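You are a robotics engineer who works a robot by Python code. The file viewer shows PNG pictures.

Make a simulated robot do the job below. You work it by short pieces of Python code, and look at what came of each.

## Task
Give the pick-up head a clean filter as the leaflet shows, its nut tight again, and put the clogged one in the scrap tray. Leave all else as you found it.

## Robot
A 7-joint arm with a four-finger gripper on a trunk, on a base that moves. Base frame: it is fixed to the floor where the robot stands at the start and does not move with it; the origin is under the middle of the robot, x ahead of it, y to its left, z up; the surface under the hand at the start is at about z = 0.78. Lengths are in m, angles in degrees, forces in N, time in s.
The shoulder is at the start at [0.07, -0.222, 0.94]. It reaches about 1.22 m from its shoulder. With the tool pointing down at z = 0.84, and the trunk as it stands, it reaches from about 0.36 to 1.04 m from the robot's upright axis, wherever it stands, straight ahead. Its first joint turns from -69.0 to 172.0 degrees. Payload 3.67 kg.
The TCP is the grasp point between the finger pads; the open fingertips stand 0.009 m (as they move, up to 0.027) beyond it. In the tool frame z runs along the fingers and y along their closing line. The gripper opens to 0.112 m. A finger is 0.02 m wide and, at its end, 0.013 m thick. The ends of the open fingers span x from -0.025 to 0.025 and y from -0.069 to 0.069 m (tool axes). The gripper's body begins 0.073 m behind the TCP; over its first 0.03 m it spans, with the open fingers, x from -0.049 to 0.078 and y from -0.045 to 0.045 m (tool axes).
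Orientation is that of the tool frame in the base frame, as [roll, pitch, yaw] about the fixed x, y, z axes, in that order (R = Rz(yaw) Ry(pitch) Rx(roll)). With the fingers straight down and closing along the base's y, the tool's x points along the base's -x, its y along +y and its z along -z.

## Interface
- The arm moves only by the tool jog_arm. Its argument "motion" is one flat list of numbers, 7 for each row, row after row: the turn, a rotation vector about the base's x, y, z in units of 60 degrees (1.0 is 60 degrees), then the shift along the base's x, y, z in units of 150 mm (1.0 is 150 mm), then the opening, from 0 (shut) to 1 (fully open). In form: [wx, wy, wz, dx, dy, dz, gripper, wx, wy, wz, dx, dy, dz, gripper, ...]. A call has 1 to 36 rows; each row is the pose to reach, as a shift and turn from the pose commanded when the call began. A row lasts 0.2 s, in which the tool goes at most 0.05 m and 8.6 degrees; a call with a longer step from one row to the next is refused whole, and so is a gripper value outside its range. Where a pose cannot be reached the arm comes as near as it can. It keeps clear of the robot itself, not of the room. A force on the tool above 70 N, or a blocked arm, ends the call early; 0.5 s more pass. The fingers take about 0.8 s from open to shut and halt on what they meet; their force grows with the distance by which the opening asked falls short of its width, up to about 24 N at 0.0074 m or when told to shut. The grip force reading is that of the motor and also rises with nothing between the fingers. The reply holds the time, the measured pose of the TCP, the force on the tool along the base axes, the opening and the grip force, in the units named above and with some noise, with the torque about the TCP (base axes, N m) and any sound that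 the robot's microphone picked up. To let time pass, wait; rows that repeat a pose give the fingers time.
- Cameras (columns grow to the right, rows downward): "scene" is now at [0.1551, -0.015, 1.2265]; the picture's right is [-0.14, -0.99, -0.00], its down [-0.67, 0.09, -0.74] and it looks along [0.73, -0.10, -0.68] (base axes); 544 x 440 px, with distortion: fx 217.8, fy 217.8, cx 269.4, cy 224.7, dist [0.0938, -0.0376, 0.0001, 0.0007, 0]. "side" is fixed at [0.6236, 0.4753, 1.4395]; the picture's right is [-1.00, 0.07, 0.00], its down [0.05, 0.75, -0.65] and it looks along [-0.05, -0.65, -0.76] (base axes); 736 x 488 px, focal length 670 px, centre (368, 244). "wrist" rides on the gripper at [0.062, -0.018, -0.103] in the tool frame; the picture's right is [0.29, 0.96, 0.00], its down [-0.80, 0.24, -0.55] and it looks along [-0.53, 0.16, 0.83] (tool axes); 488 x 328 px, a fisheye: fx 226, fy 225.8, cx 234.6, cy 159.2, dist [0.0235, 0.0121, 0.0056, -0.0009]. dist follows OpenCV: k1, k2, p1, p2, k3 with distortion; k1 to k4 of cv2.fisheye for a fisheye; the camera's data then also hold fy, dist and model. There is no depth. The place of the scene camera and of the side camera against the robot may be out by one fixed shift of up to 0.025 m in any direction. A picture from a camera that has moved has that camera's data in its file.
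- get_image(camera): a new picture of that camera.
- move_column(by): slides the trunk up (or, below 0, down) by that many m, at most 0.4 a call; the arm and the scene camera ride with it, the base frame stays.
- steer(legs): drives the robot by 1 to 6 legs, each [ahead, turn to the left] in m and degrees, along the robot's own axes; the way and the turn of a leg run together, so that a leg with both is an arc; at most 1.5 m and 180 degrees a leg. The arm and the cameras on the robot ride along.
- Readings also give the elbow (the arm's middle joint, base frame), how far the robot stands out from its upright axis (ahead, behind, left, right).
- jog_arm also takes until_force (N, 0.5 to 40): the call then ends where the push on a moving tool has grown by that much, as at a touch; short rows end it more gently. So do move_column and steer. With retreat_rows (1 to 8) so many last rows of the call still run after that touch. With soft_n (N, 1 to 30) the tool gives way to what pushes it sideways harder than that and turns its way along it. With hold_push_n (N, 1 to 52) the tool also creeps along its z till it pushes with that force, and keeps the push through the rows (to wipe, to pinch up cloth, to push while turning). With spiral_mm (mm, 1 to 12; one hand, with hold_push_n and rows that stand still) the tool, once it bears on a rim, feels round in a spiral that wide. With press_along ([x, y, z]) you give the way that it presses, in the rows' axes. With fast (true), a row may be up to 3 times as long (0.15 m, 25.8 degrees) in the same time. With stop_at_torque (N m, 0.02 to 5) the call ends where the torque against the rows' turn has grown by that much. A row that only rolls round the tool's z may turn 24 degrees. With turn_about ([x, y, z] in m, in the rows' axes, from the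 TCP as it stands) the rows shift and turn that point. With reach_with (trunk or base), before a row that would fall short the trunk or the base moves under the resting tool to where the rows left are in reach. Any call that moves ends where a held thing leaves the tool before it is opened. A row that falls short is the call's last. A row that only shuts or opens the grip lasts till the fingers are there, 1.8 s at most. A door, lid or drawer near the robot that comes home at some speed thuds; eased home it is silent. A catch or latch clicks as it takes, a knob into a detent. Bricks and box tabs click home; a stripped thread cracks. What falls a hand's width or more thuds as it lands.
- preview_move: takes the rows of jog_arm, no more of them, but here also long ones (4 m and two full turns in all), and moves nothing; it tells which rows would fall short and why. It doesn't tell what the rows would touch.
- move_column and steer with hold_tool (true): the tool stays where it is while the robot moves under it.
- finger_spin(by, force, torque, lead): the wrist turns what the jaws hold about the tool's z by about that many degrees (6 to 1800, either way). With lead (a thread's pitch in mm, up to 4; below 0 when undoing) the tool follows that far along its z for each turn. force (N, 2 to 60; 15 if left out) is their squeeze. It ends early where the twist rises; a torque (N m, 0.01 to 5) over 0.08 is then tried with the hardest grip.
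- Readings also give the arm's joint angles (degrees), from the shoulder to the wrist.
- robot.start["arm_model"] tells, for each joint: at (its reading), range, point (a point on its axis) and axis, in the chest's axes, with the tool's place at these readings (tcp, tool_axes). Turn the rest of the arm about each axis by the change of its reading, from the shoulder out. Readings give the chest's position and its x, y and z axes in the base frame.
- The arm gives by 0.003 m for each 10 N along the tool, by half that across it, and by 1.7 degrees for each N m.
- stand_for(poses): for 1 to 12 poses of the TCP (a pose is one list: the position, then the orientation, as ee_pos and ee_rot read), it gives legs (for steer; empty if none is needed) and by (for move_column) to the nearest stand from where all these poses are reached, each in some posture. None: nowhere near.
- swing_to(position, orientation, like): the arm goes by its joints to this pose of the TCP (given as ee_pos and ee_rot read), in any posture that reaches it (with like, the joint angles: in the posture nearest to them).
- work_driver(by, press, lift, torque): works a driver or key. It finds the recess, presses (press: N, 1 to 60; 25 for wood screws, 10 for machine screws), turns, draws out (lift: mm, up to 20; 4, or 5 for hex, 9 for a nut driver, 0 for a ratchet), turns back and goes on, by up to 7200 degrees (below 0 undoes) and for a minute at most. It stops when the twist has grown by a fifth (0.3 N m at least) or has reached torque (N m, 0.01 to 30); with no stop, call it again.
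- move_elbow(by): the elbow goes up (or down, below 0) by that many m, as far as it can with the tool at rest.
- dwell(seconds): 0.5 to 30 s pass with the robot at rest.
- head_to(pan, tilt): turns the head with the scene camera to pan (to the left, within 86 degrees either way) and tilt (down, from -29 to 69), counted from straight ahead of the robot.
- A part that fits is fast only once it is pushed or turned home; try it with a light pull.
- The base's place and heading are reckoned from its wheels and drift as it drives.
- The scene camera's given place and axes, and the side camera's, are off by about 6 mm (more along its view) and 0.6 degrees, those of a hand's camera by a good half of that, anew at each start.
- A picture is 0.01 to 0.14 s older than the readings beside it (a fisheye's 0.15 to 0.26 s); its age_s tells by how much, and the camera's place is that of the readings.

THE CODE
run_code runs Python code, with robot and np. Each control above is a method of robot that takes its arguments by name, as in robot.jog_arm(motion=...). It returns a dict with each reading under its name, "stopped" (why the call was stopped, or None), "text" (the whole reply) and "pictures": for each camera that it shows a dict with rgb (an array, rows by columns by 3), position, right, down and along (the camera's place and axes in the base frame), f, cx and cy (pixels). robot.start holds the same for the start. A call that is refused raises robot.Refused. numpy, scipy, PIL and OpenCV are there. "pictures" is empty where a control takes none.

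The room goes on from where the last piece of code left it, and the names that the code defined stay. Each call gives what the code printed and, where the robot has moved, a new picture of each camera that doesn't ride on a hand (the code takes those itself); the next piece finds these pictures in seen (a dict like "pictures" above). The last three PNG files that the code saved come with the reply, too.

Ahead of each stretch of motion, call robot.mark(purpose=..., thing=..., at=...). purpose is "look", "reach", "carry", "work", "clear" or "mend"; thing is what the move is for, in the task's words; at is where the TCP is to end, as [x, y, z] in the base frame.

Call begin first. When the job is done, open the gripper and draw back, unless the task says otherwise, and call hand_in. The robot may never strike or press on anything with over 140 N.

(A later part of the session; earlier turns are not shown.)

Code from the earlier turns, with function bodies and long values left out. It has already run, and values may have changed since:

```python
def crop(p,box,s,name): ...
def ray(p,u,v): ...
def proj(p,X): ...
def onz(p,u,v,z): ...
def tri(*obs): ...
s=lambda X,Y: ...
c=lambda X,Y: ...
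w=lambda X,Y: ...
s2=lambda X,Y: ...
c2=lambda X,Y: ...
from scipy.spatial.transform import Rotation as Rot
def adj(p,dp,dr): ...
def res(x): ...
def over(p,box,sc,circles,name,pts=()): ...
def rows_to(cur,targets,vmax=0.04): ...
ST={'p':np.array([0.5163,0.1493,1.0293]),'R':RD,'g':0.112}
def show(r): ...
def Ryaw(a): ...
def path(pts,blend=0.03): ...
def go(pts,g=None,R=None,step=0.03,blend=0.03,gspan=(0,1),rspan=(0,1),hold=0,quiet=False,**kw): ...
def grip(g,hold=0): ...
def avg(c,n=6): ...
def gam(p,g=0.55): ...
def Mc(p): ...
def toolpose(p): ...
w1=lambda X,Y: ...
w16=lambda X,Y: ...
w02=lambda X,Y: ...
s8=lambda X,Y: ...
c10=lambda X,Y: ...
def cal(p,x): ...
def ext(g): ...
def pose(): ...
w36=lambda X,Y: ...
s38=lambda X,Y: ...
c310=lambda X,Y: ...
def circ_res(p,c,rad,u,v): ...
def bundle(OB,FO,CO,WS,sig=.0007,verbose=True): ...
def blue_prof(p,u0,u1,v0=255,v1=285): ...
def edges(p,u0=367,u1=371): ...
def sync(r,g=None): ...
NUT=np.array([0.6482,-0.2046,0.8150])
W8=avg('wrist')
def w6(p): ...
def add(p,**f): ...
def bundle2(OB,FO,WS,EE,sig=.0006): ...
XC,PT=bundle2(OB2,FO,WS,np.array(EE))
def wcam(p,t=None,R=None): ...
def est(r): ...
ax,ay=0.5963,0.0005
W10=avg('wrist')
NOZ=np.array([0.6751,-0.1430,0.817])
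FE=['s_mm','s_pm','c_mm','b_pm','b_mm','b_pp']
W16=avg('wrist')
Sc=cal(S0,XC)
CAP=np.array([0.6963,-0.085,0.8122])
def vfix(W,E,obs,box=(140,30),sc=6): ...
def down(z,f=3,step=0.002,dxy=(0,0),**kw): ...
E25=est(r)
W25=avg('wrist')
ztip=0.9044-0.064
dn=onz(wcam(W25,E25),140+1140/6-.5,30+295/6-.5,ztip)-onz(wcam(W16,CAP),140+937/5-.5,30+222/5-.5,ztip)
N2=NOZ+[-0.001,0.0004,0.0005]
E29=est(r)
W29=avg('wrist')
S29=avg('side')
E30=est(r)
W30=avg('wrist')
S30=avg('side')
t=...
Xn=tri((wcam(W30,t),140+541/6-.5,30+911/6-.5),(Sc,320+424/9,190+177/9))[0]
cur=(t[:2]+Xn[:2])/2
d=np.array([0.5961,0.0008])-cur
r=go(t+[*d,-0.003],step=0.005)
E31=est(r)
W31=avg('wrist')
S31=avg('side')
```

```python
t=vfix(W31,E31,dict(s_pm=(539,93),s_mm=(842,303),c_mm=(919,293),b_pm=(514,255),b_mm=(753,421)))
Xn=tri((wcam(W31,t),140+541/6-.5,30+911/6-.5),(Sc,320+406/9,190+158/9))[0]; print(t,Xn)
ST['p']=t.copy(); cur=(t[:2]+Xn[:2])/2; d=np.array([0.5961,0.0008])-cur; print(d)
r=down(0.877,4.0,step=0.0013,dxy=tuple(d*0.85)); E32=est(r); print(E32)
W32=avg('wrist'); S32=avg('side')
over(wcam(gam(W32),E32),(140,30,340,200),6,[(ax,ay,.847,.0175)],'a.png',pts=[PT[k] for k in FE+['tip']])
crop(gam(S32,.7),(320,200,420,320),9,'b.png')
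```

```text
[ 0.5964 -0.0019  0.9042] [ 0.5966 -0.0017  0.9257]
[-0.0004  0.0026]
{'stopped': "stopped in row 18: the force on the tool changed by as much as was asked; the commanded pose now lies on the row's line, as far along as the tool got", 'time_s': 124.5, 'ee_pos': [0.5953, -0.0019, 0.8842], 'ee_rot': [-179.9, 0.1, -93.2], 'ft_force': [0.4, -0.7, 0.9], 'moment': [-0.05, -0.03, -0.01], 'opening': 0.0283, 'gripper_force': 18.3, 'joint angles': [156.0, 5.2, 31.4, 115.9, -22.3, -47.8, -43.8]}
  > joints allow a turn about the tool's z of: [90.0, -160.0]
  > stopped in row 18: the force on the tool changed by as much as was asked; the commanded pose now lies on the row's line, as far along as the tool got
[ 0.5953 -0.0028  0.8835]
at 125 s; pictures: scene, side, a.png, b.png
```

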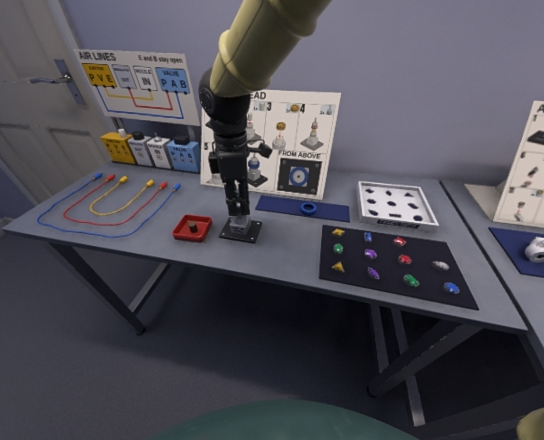

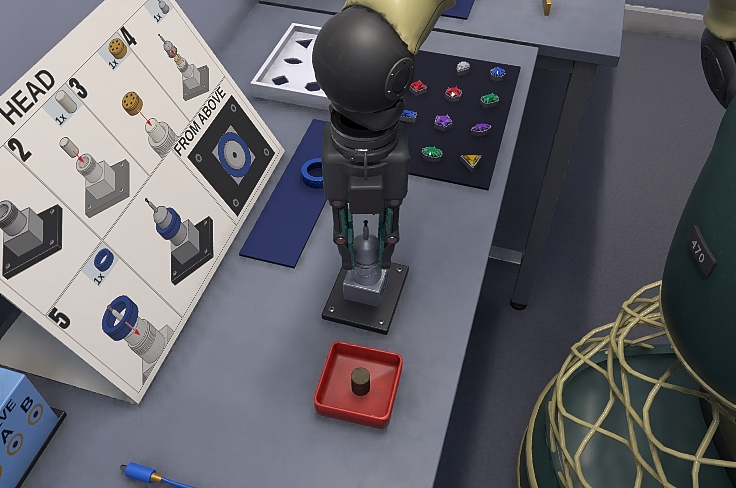

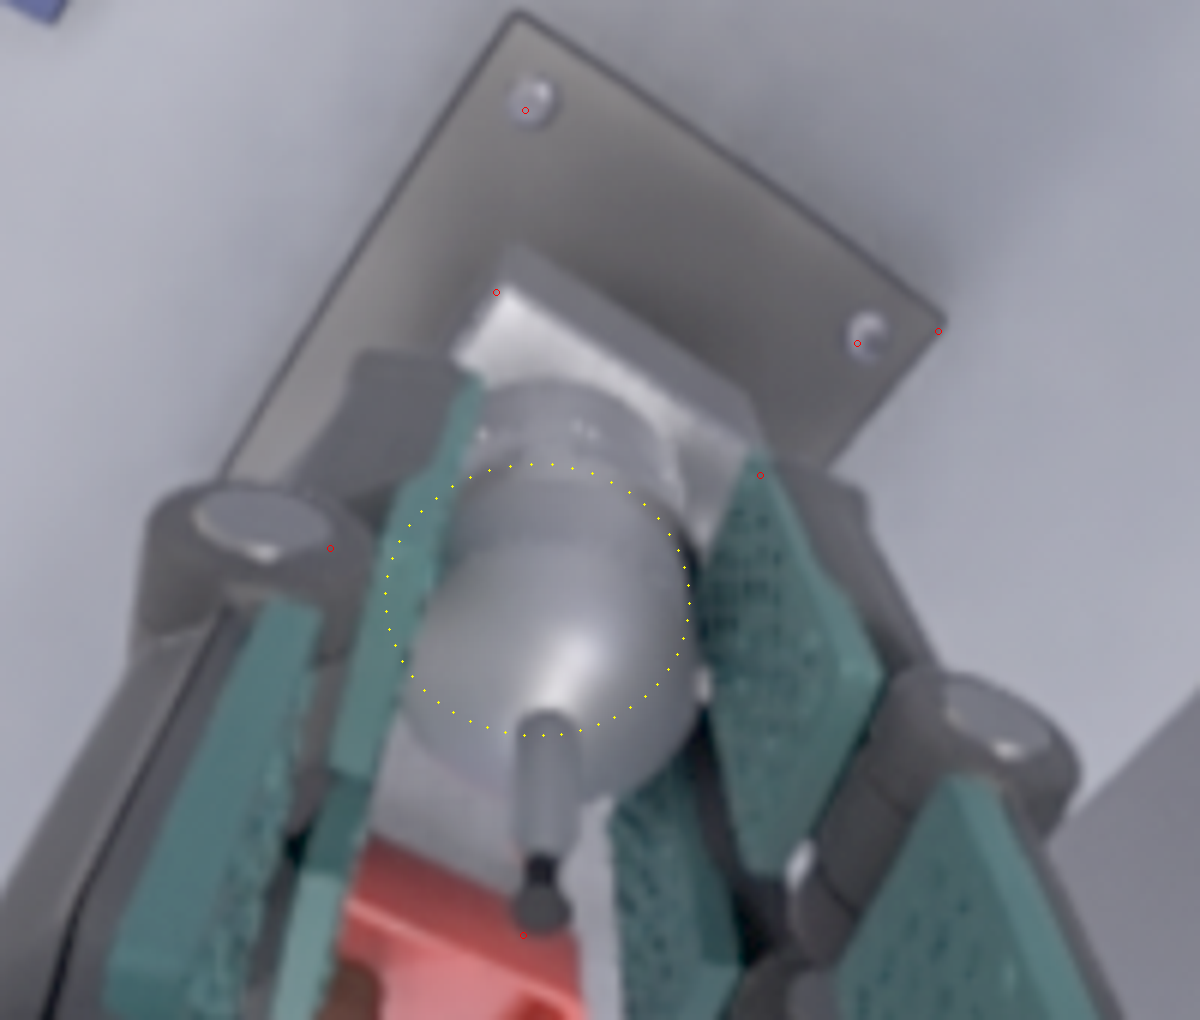

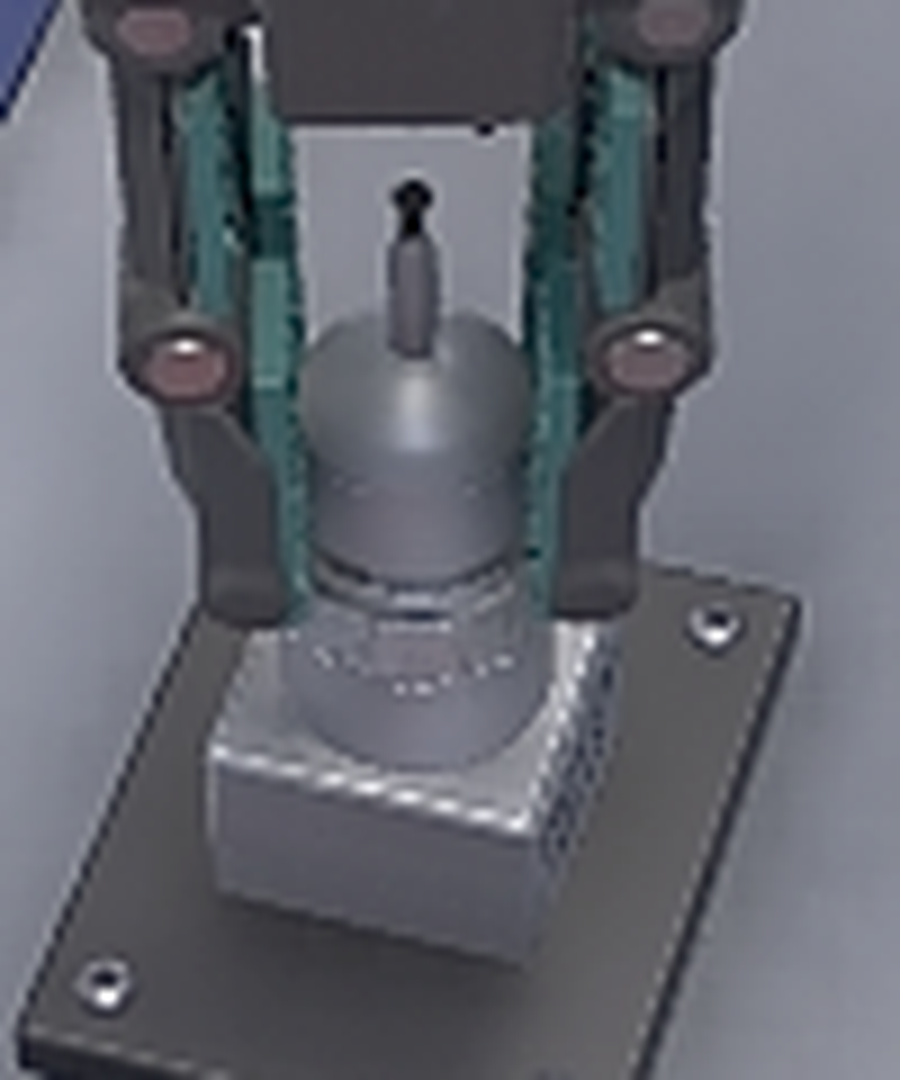

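```python
t=vfix(W32,E32,dict(s_pm=(531,101),s_mm=(866,335),c_mm=(947,321),b_pm=(504,283)))
Xn=tri((wcam(W32,t),140+541/6-.5,30+911/6-.5),(Sc,320+412/9,200+193/9))[0]; print(t,Xn,PT['tip'])
t10=vfix(W10,np.array([0.5982,0.0017,0.8808]),dict(s_mm=(886,206),c_mm=(967,193),b_pm=(524,153),b_mm=(795,335)),box=(140,50))
print(t10,tri((wcam(W10,t10),140+542/6-.5,50+803/6-.5),(Sc,320+398/9,200+214/9))[0])
```

```text
[ 0.5959 -0.0012  0.8833] [ 0.5961 -0.0012  0.9051] [0.5963 0.0007 0.9044]
[0.5979 0.0017 0.8812] [0.598  0.0016 0.9045]
at 125 s; pictures: none, as the robot has not moved
```

```python
ST['p']=t.copy()
r=go(t+[0.0001,0.0016,-0.0003],step=0.0008,until_force=8); E33=est(r); print(E33)
W33=avg('wrist'); S33=avg('side')
over(wcam(gam(W33),E33),(140,30,340,200),6,[(ax,ay,.847,.0175)],'a.png',pts=[PT[k] for k in FE+['tip']])
over(cal(gam(S33,.7),XC),(320,200,420,320),9,[],'b.png',pts=[PT['tip']])
```

```text
{'stopped': None, 'time_s': 125.3, 'ee_pos': [0.595, 0.0009, 0.8833], 'ee_rot': [-179.9, 0.1, -93.2], 'ft_force': [0.3, -0.2, -1.0], 'moment': [0.04, 0.01, 0.0], 'opening': 0.0283, 'gripper_force': 18.5, 'joint angles': [156.1, 5.1, 31.5, 115.9, -22.2, -47.8, -43.8]}
  > joints allow a turn about the tool's z of: [90.0, -160.0]
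[0.5951 0.     0.883 ]
at 125 s; pictures: scene, side, a.png, b.png
```

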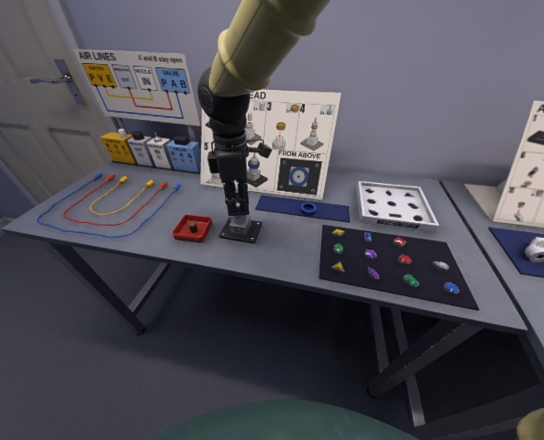

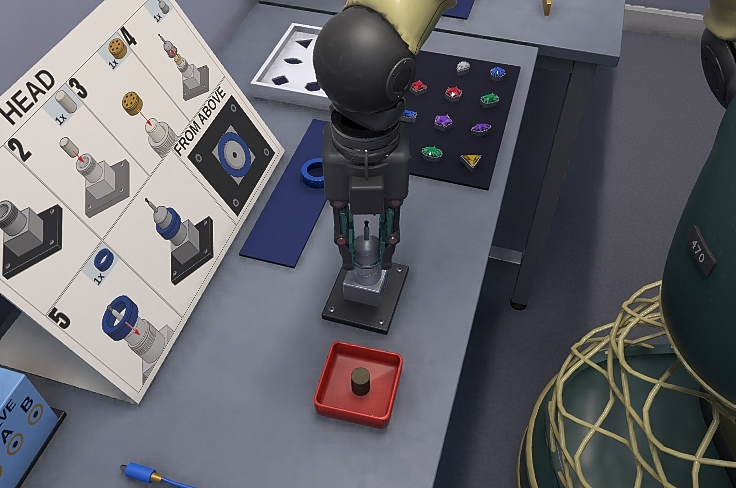

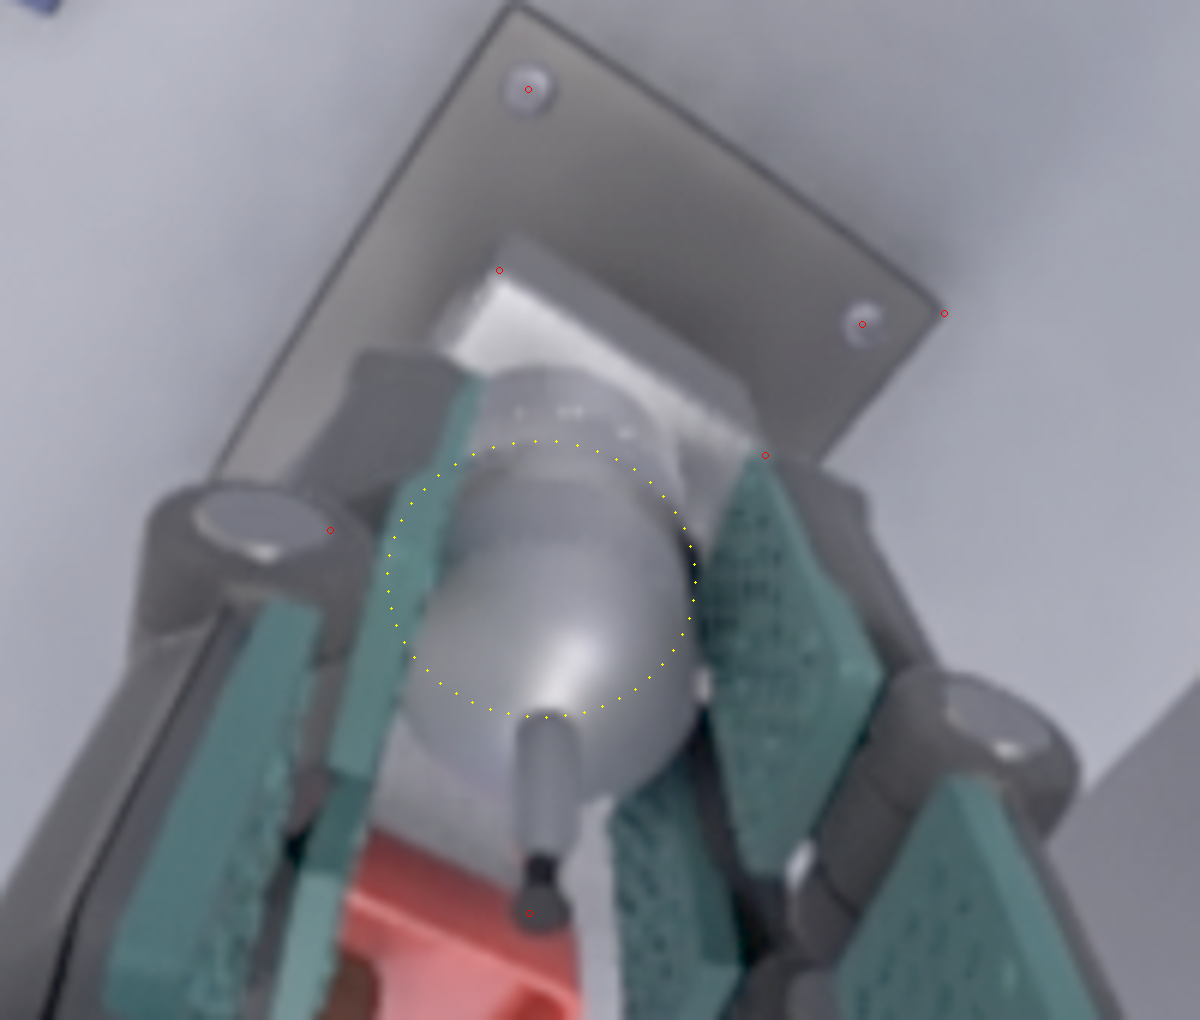

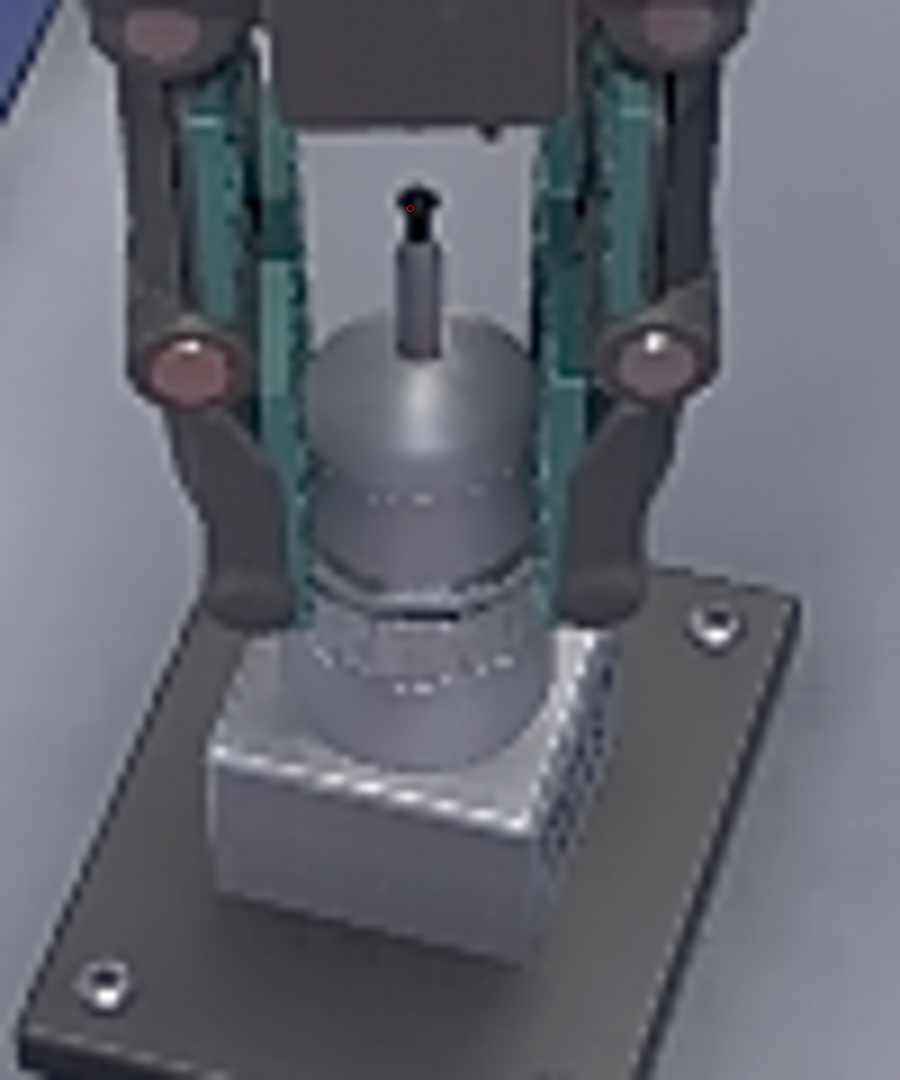

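```python
ST['p']=np.array([0.5956,0.0002,0.883]); N3=np.array([0.648,-0.2047,0.814])
robot.mark(purpose='clear',thing='nozzle',at=[ax,ay,0.94])
r=go(ST['p'],g=0.044,quiet=True)
robot.mark(purpose='reach',thing='nut',at=list(N3))
r=go([[0.5956,0.0002,0.955],[*N3[:2],0.885],N3],g=0.058,gspan=(0.2,0.6),step=0.04,blend=0.03)
E34=est(r); print(E34)
W34=avg('wrist'); S34=avg('side')
over(wcam(gam(W34),E34),(140,50,340,220),6,[(*E34[:2],.7995,.0225),(*E34[:2],.7995,.015)],'a.png')
over(wcam(gam(W8),NUT),(140,50,340,220),6,[(*NUT[:2],.7995,.0225),(*NUT[:2],.7995,.015)],'b.png')
over(cal(gam(S34,.8),XC),(335,212,400,305),12,[(ax,ay,.847,.0172)],'c.png',pts=[PT['tip']])
```

```text
{'stopped': None, 'time_s': 128.8, 'ee_pos': [0.6474, -0.2036, 0.8145], 'ee_rot': [179.9, 0.1, -93.1], 'ft_force': [-1.3, -0.2, 0.0], 'moment': [0.0, 0.01, 0.0], 'opening': 0.0584, 'gripper_force': 0.0, 'joint angles': [151.6, 18.2, 15.6, 117.0, -34.2, -43.8, -54.8]}
  > joints allow a turn about the tool's z of: [150.0, -140.0]
[ 0.6475 -0.2031  0.8144]
at 129 s; pictures: scene, side, a.png, b.png, c.png
```

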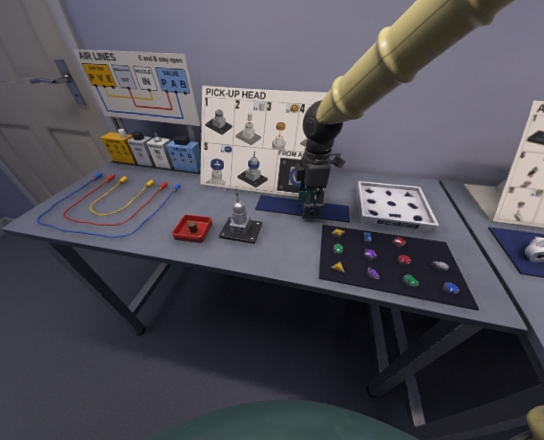

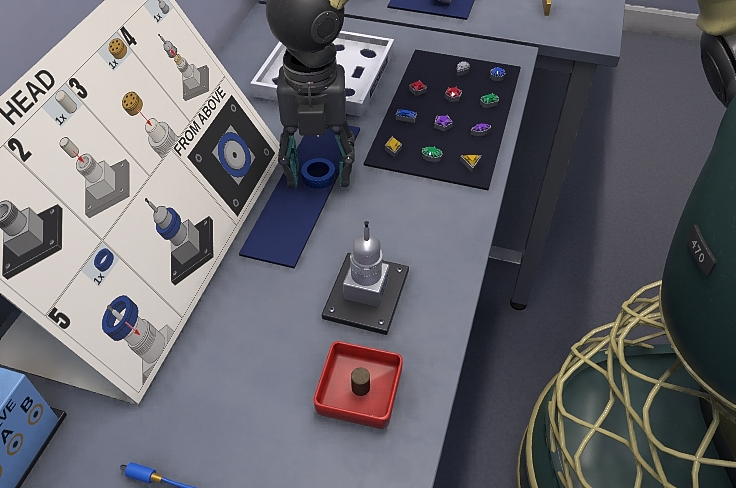

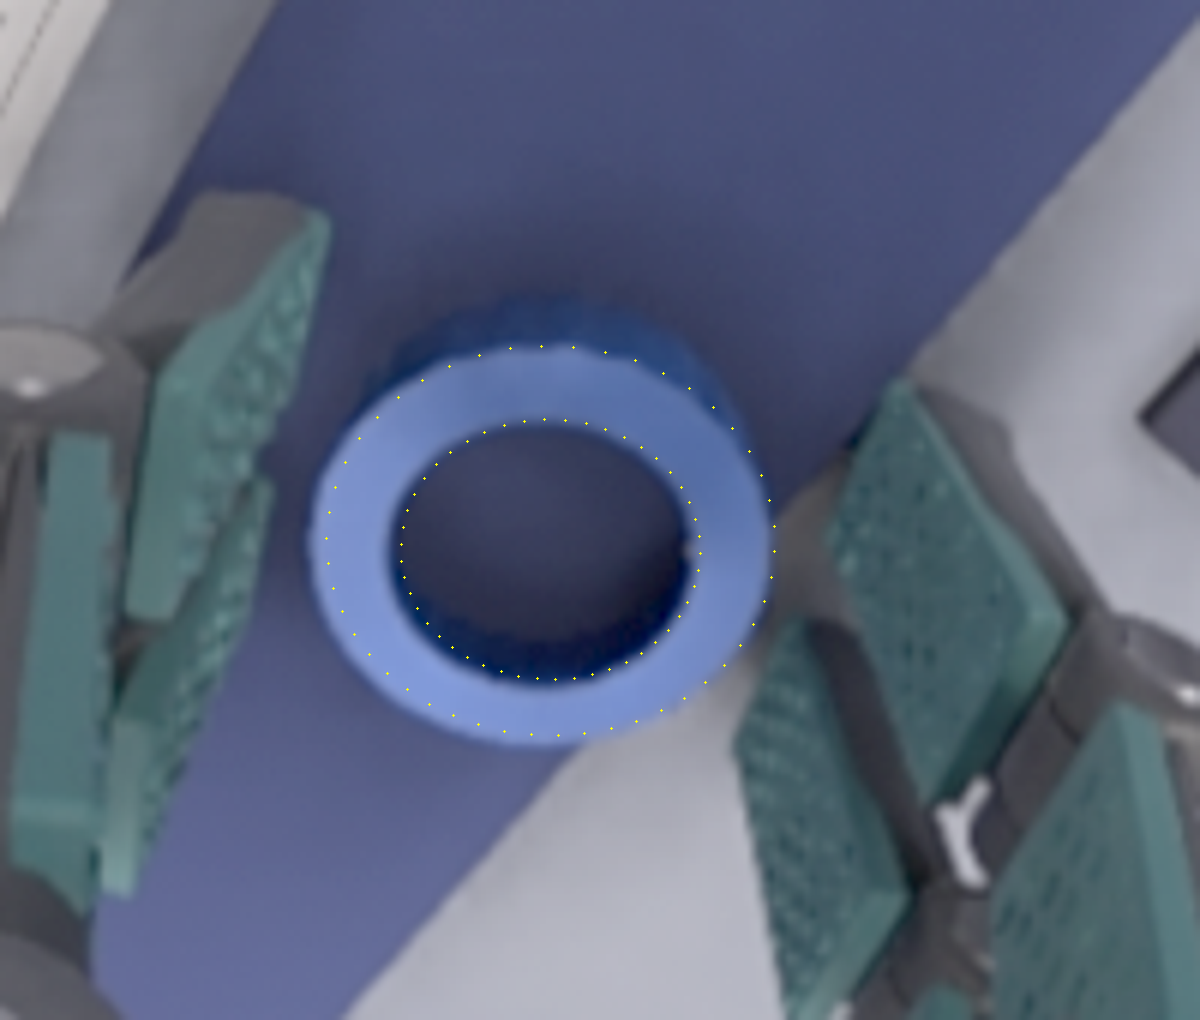

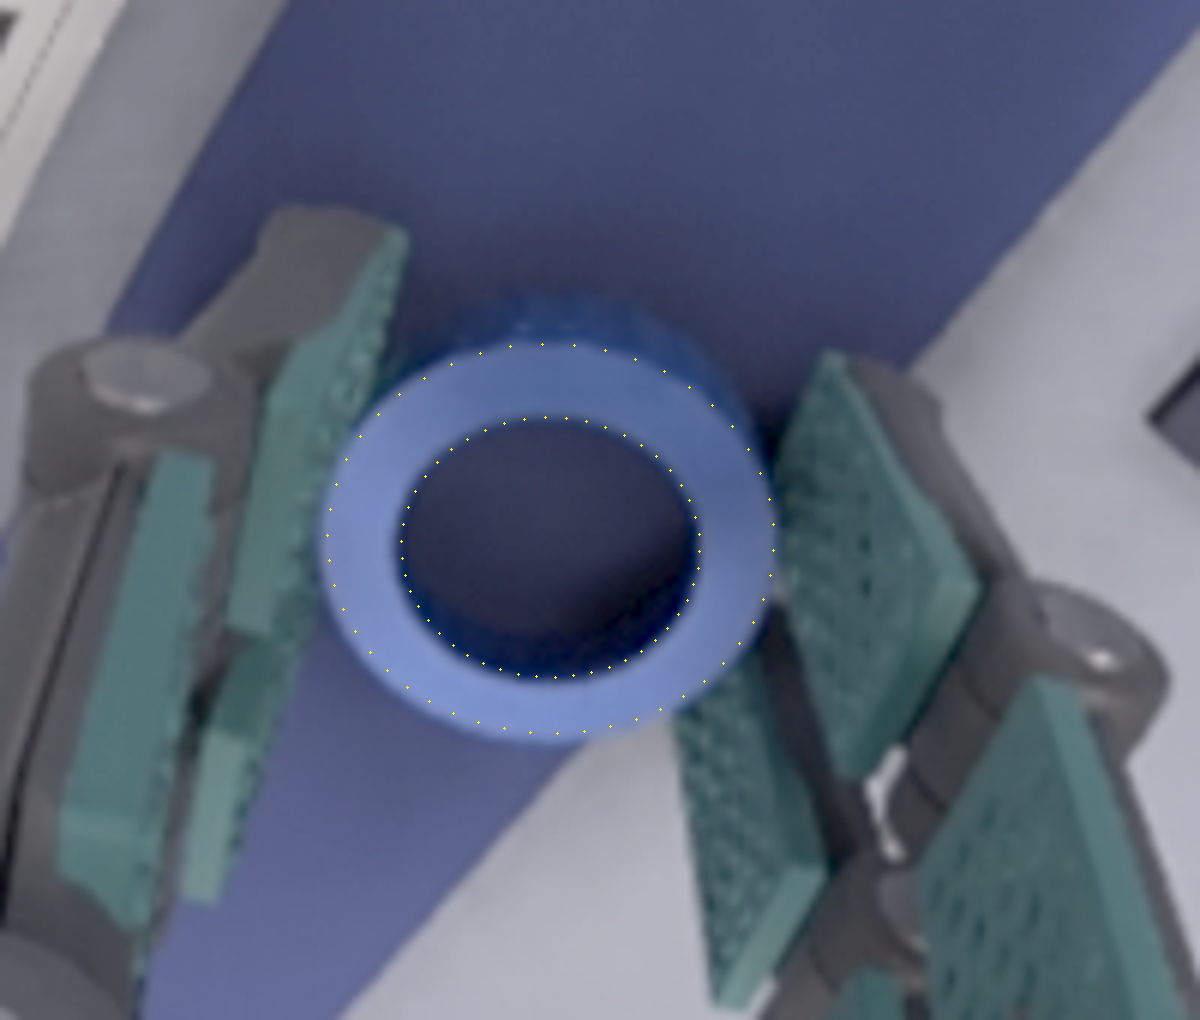

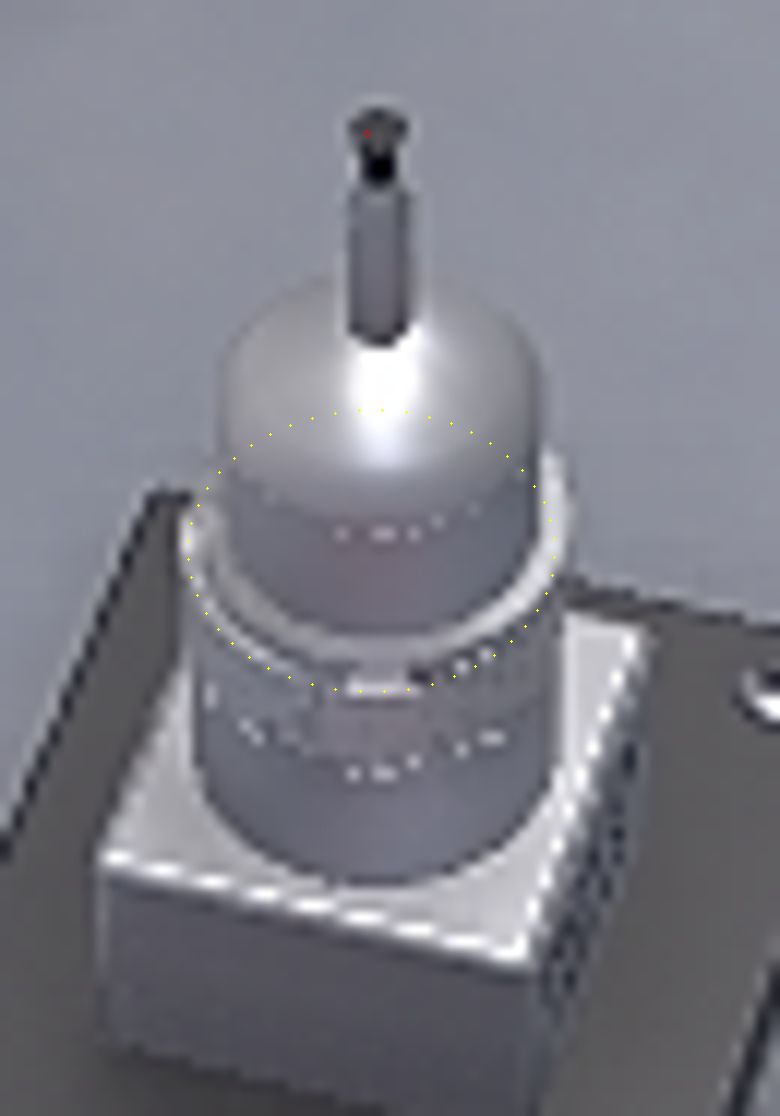

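```python
ST['p']=np.array([0.6477,-0.2041,0.8143])
r=grip(0.035,hold=1)
assert 0.0425<r['opening']<0.046
RN=Rot.from_euler('xyz',[180,0,-20],degrees=True)
robot.mark(purpose='carry',thing='nut',at=[ax,ay,0.877])
r=go([[*ST['p'][:2],0.885],[0.5961,0.0003,0.975],[0.5961,0.0003,0.902]],R=RN,rspan=(0.12,0.88),step=0.035,blend=0.025)
E35=est(r); print(E35)
W35=avg('wrist'); S35=avg('side')
FA=[k for k in PT if k[:2] in('s_','c_','b_')]+['tip']
over(wcam(gam(W35),E35),(140,30,340,200),6,[(*E35[:2],E35[2]-.015,.015)],'a.png',pts=[PT[k] for k in FA])
print({k:((proj(wcam(W35,E35),PT[k])[0]+.5-[140,30])*6).round() for k in FA})
crop(gam(S35,.7),(320,190,420,310),9,'b.png')
```

```text
{'stopped': None, 'time_s': 129.5, 'ee_pos': [0.6476, -0.2037, 0.8142], 'ee_rot': [179.9, 0.1, -93.1], 'ft_force': [0.6, 0.0, -0.6], 'moment': [0.02, -0.02, 0.02], 'opening': 0.044, 'gripper_force': 20.9, 'joint angles': [151.7, 18.2, 15.6, 117.0, -34.2, -43.8, -54.8]}
  > mean force: [-0.46, 0.11, 0.07]
  > joints allow a turn about the tool's z of: [150.0, -140.0]
{'stopped': None, 'time_s': 133.2, 'ee_pos': [0.5956, 0.0003, 0.8997], 'ee_rot': [-179.9, 0.1, -20.1], 'ft_force': [0.2, 0.0, -0.3], 'moment': [0.01, -0.01, 0.02], 'opening': 0.044, 'gripper_force': 20.6, 'joint angles': [147.4, 17.6, 44.8, 115.1, -41.0, -58.2, -100.1]}
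  > joints allow a turn about the tool's z of: [160.0, -90.0]
[ 0.5959 -0.0002  0.8998]
{'s_mp': array([279., 485.]), 's_mm': array([720., 606.]), 's_pp': array([362., 145.]), 'c_mp': array([218., 517.]), 'c_mm': array([746., 659.]), 'c_pp': array([324.,  71.]), 's_pm': array([849., 293.]), 'b_mm': array([641., 608.]), 'b_mp': array([375., 533.]), 'b_pm': array([744., 355.]), 'b_pp': array([452., 267.]), 'tip': array([537., 785.])}
at 133 s; pictures: scene, side, a.png, b.png
```

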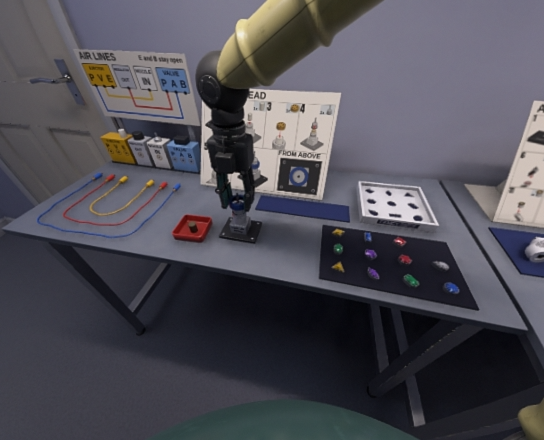

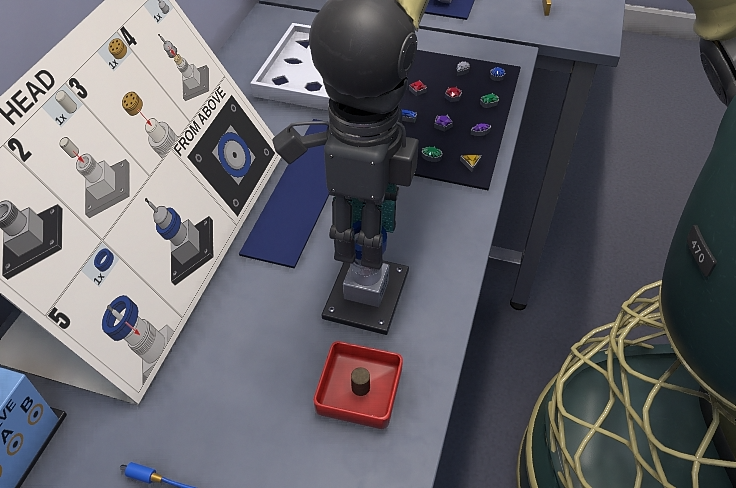

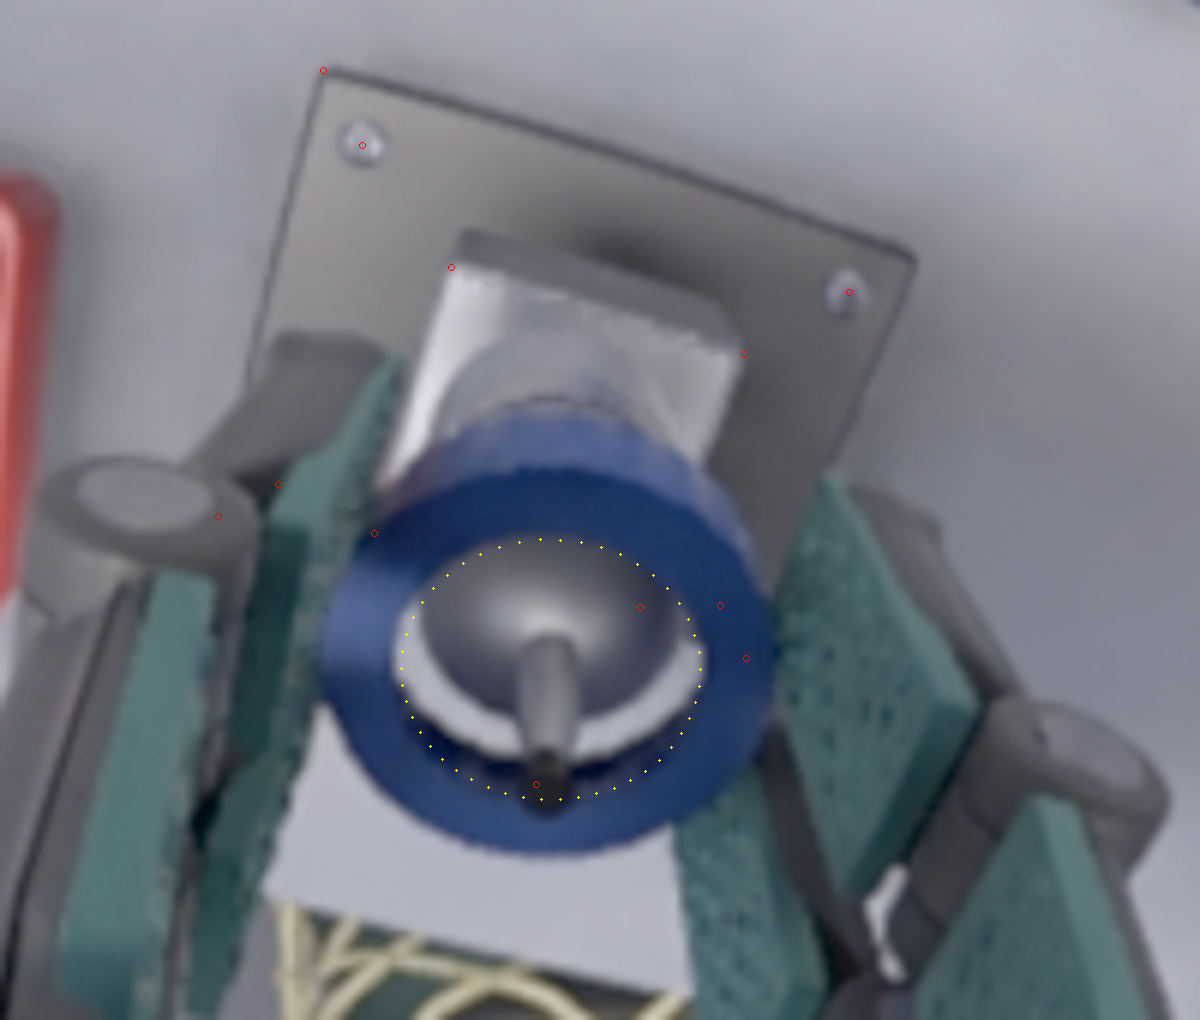

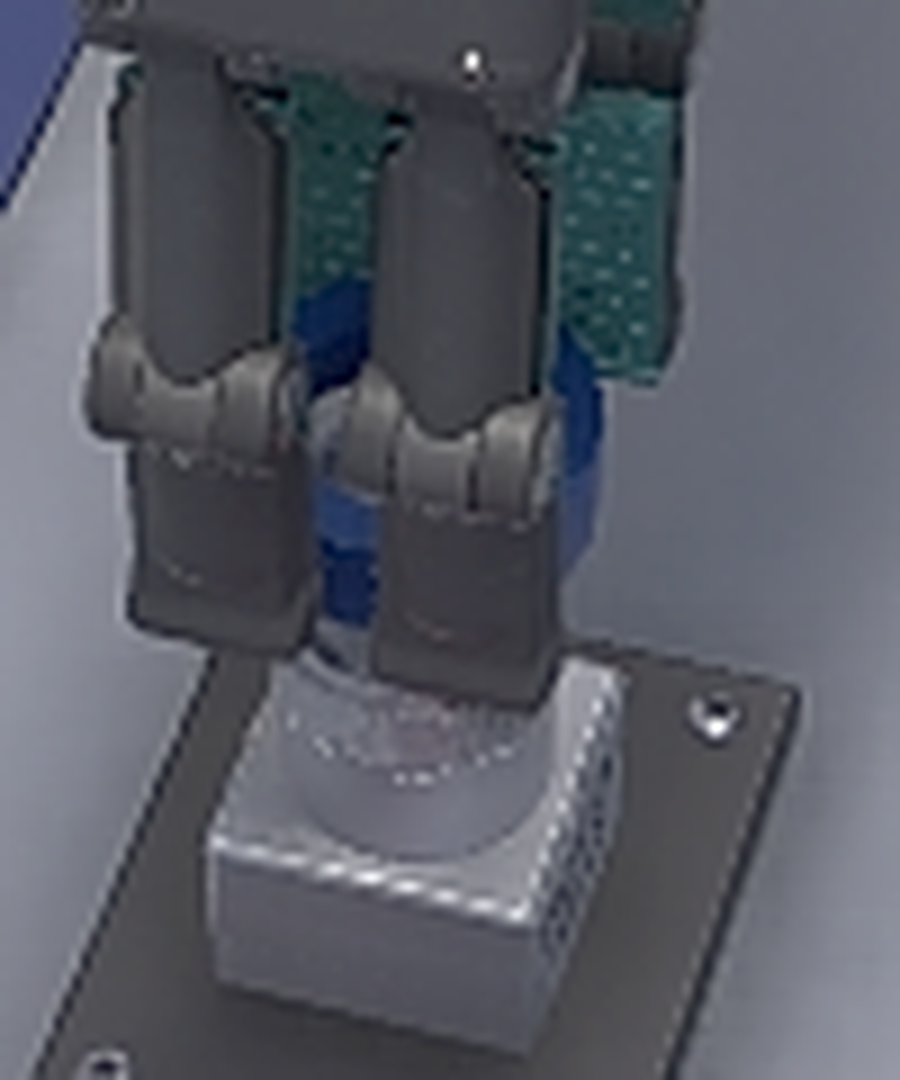

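```python
t=vfix(W35,E35,dict(s_pp=(362,143),s_pm=(847,292),c_pp=(324,69),b_pp=(452,266),b_pm=(745,353))); print(t)
ST['p']=t.copy(); d=np.array([ax,ay])-t[:2]
r=down(0.868,4.0,step=0.0016,dxy=tuple(d)); E36=est(r); print(E36)
W36=avg('wrist'); S36=avg('side')
over(wcam(gam(W36),E36),(140,30,340,200),6,[(*E36[:2],E36[2]-.015,.015)],'a.png',pts=[PT[k] for k in FA])
crop(gam(S36,.7),(320,200,420,320),9,'b.png')
```

```text
[ 0.5957 -0.0002  0.9   ]
{'stopped': "stopped in row 17: the force on the tool changed by as much as was asked; the commanded pose now lies on the row's line, as far along as the tool got", 'time_s': 137.1, 'ee_pos': [0.5966, 0.0023, 0.8757], 'ee_rot': [179.9, 0.2, -20.1], 'ft_force': [-0.6, -3.4, 2.3], 'moment': [-0.11, 0.08, 0.03], 'opening': 0.044, 'gripper_force': 21.0, 'joint angles': [146.2, 16.6, 43.8, 115.9, -42.1, -56.0, -99.3]}
  > joints allow a turn about the tool's z of: [160.0, -90.0]
  > stopped in row 17: the force on the tool changed by as much as was asked; the commanded pose now lies on the row's line, as far along as the tool got
[0.5966 0.0015 0.876 ]
at 137 s; pictures: scene, side, a.png, b.png
```

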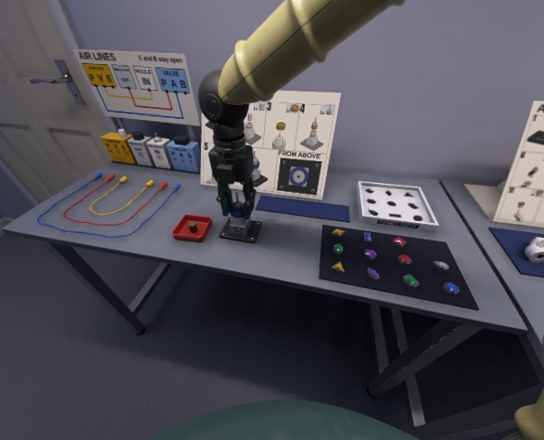

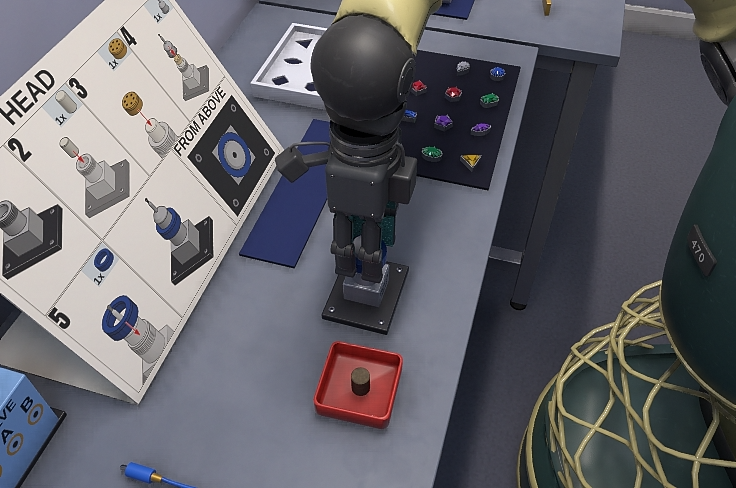

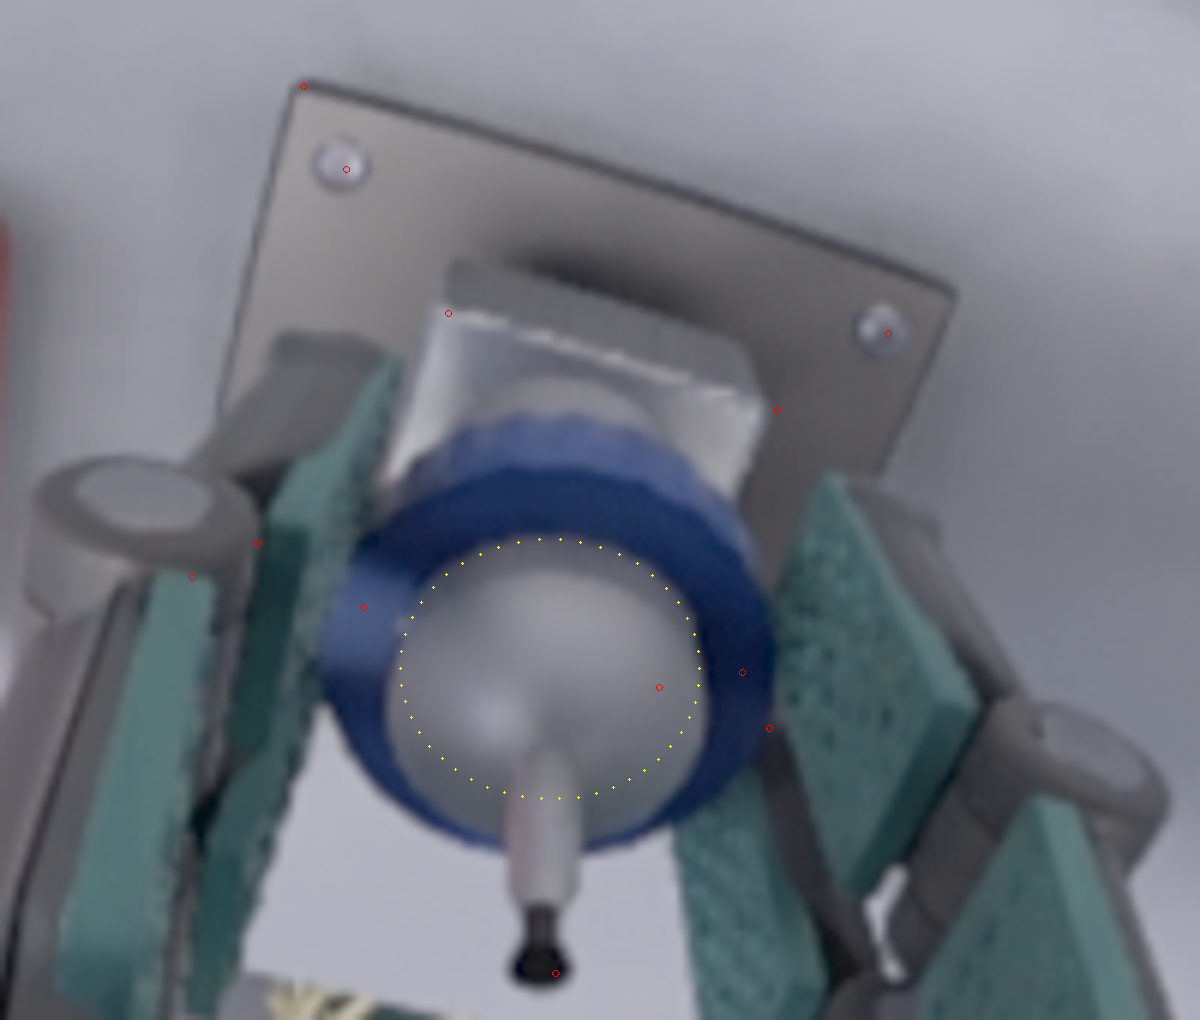

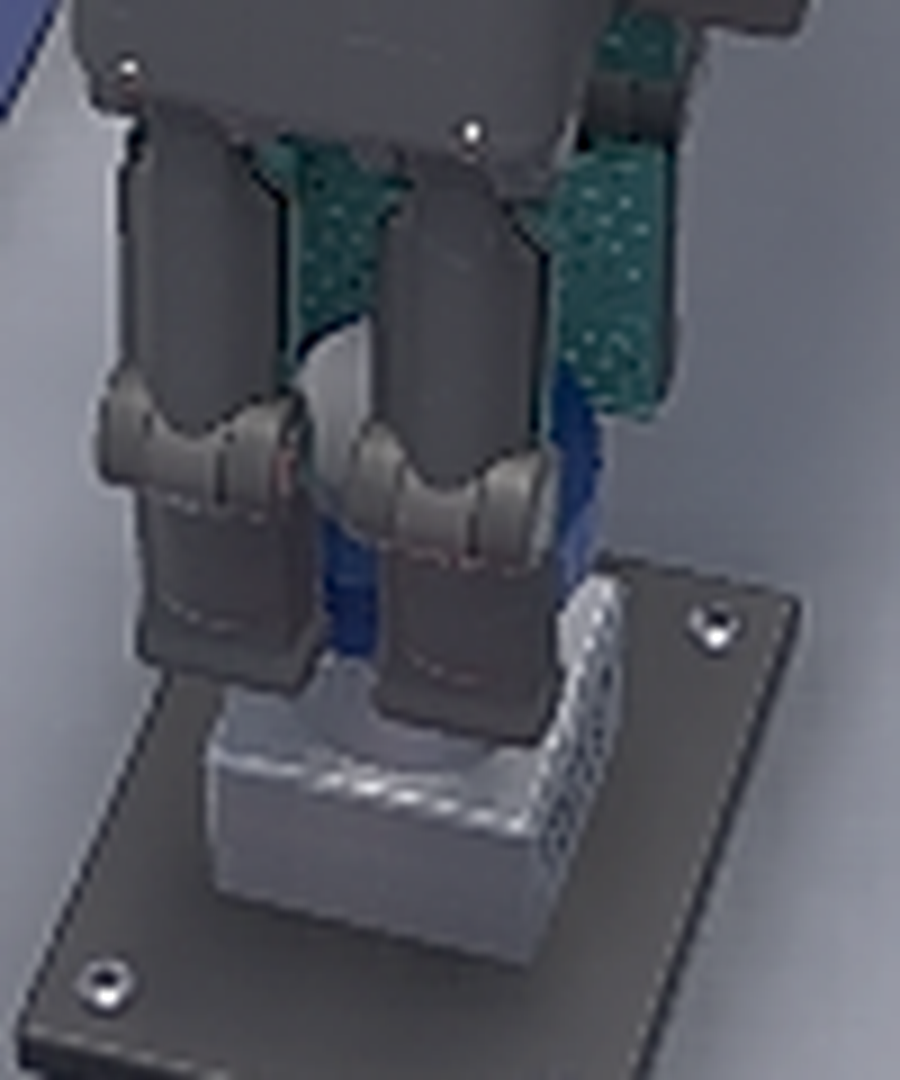

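```python
robot.mark(purpose='work',thing='nut',at=[ax,ay,0.869])
rows=[[0,0,-15*i/60,-0.0001/.15,-0.0006/.15,0,ST['g']/.112] for i in range(1,11)]
r=robot.jog_arm(motion=[float(v) for row in rows for v in row],hold_push_n=5,stop_at_torque=0.3); show(r); E37=est(r); print(E37)
W37=avg('wrist'); S37=avg('side')
over(wcam(gam(W37),E37),(140,30,340,200),6,[(*E37[:2],E37[2]-.015,.015)],'a.png',pts=[PT[k] for k in FA])
crop(gam(S37,.7),(320,200,420,320),9,'b.png')
```

```text
{'stopped': None, 'time_s': 139.6, 'ee_pos': [0.5971, 0.0012, 0.8758], 'ee_rot': [179.8, -0.4, -170.0], 'ft_force': [-4.9, -1.0, 3.5], 'moment': [0.11, 0.05, 0.04], 'opening': 0.044, 'gripper_force': 21.1, 'joint angles': [163.2, -12.2, 18.4, 115.9, 8.6, -44.8, 5.1]}
  > joints allow a turn about the tool's z of: [10.0, -240.0]
[0.5967 0.0013 0.8758]
at 140 s; pictures: scene, side, a.png, b.png
```

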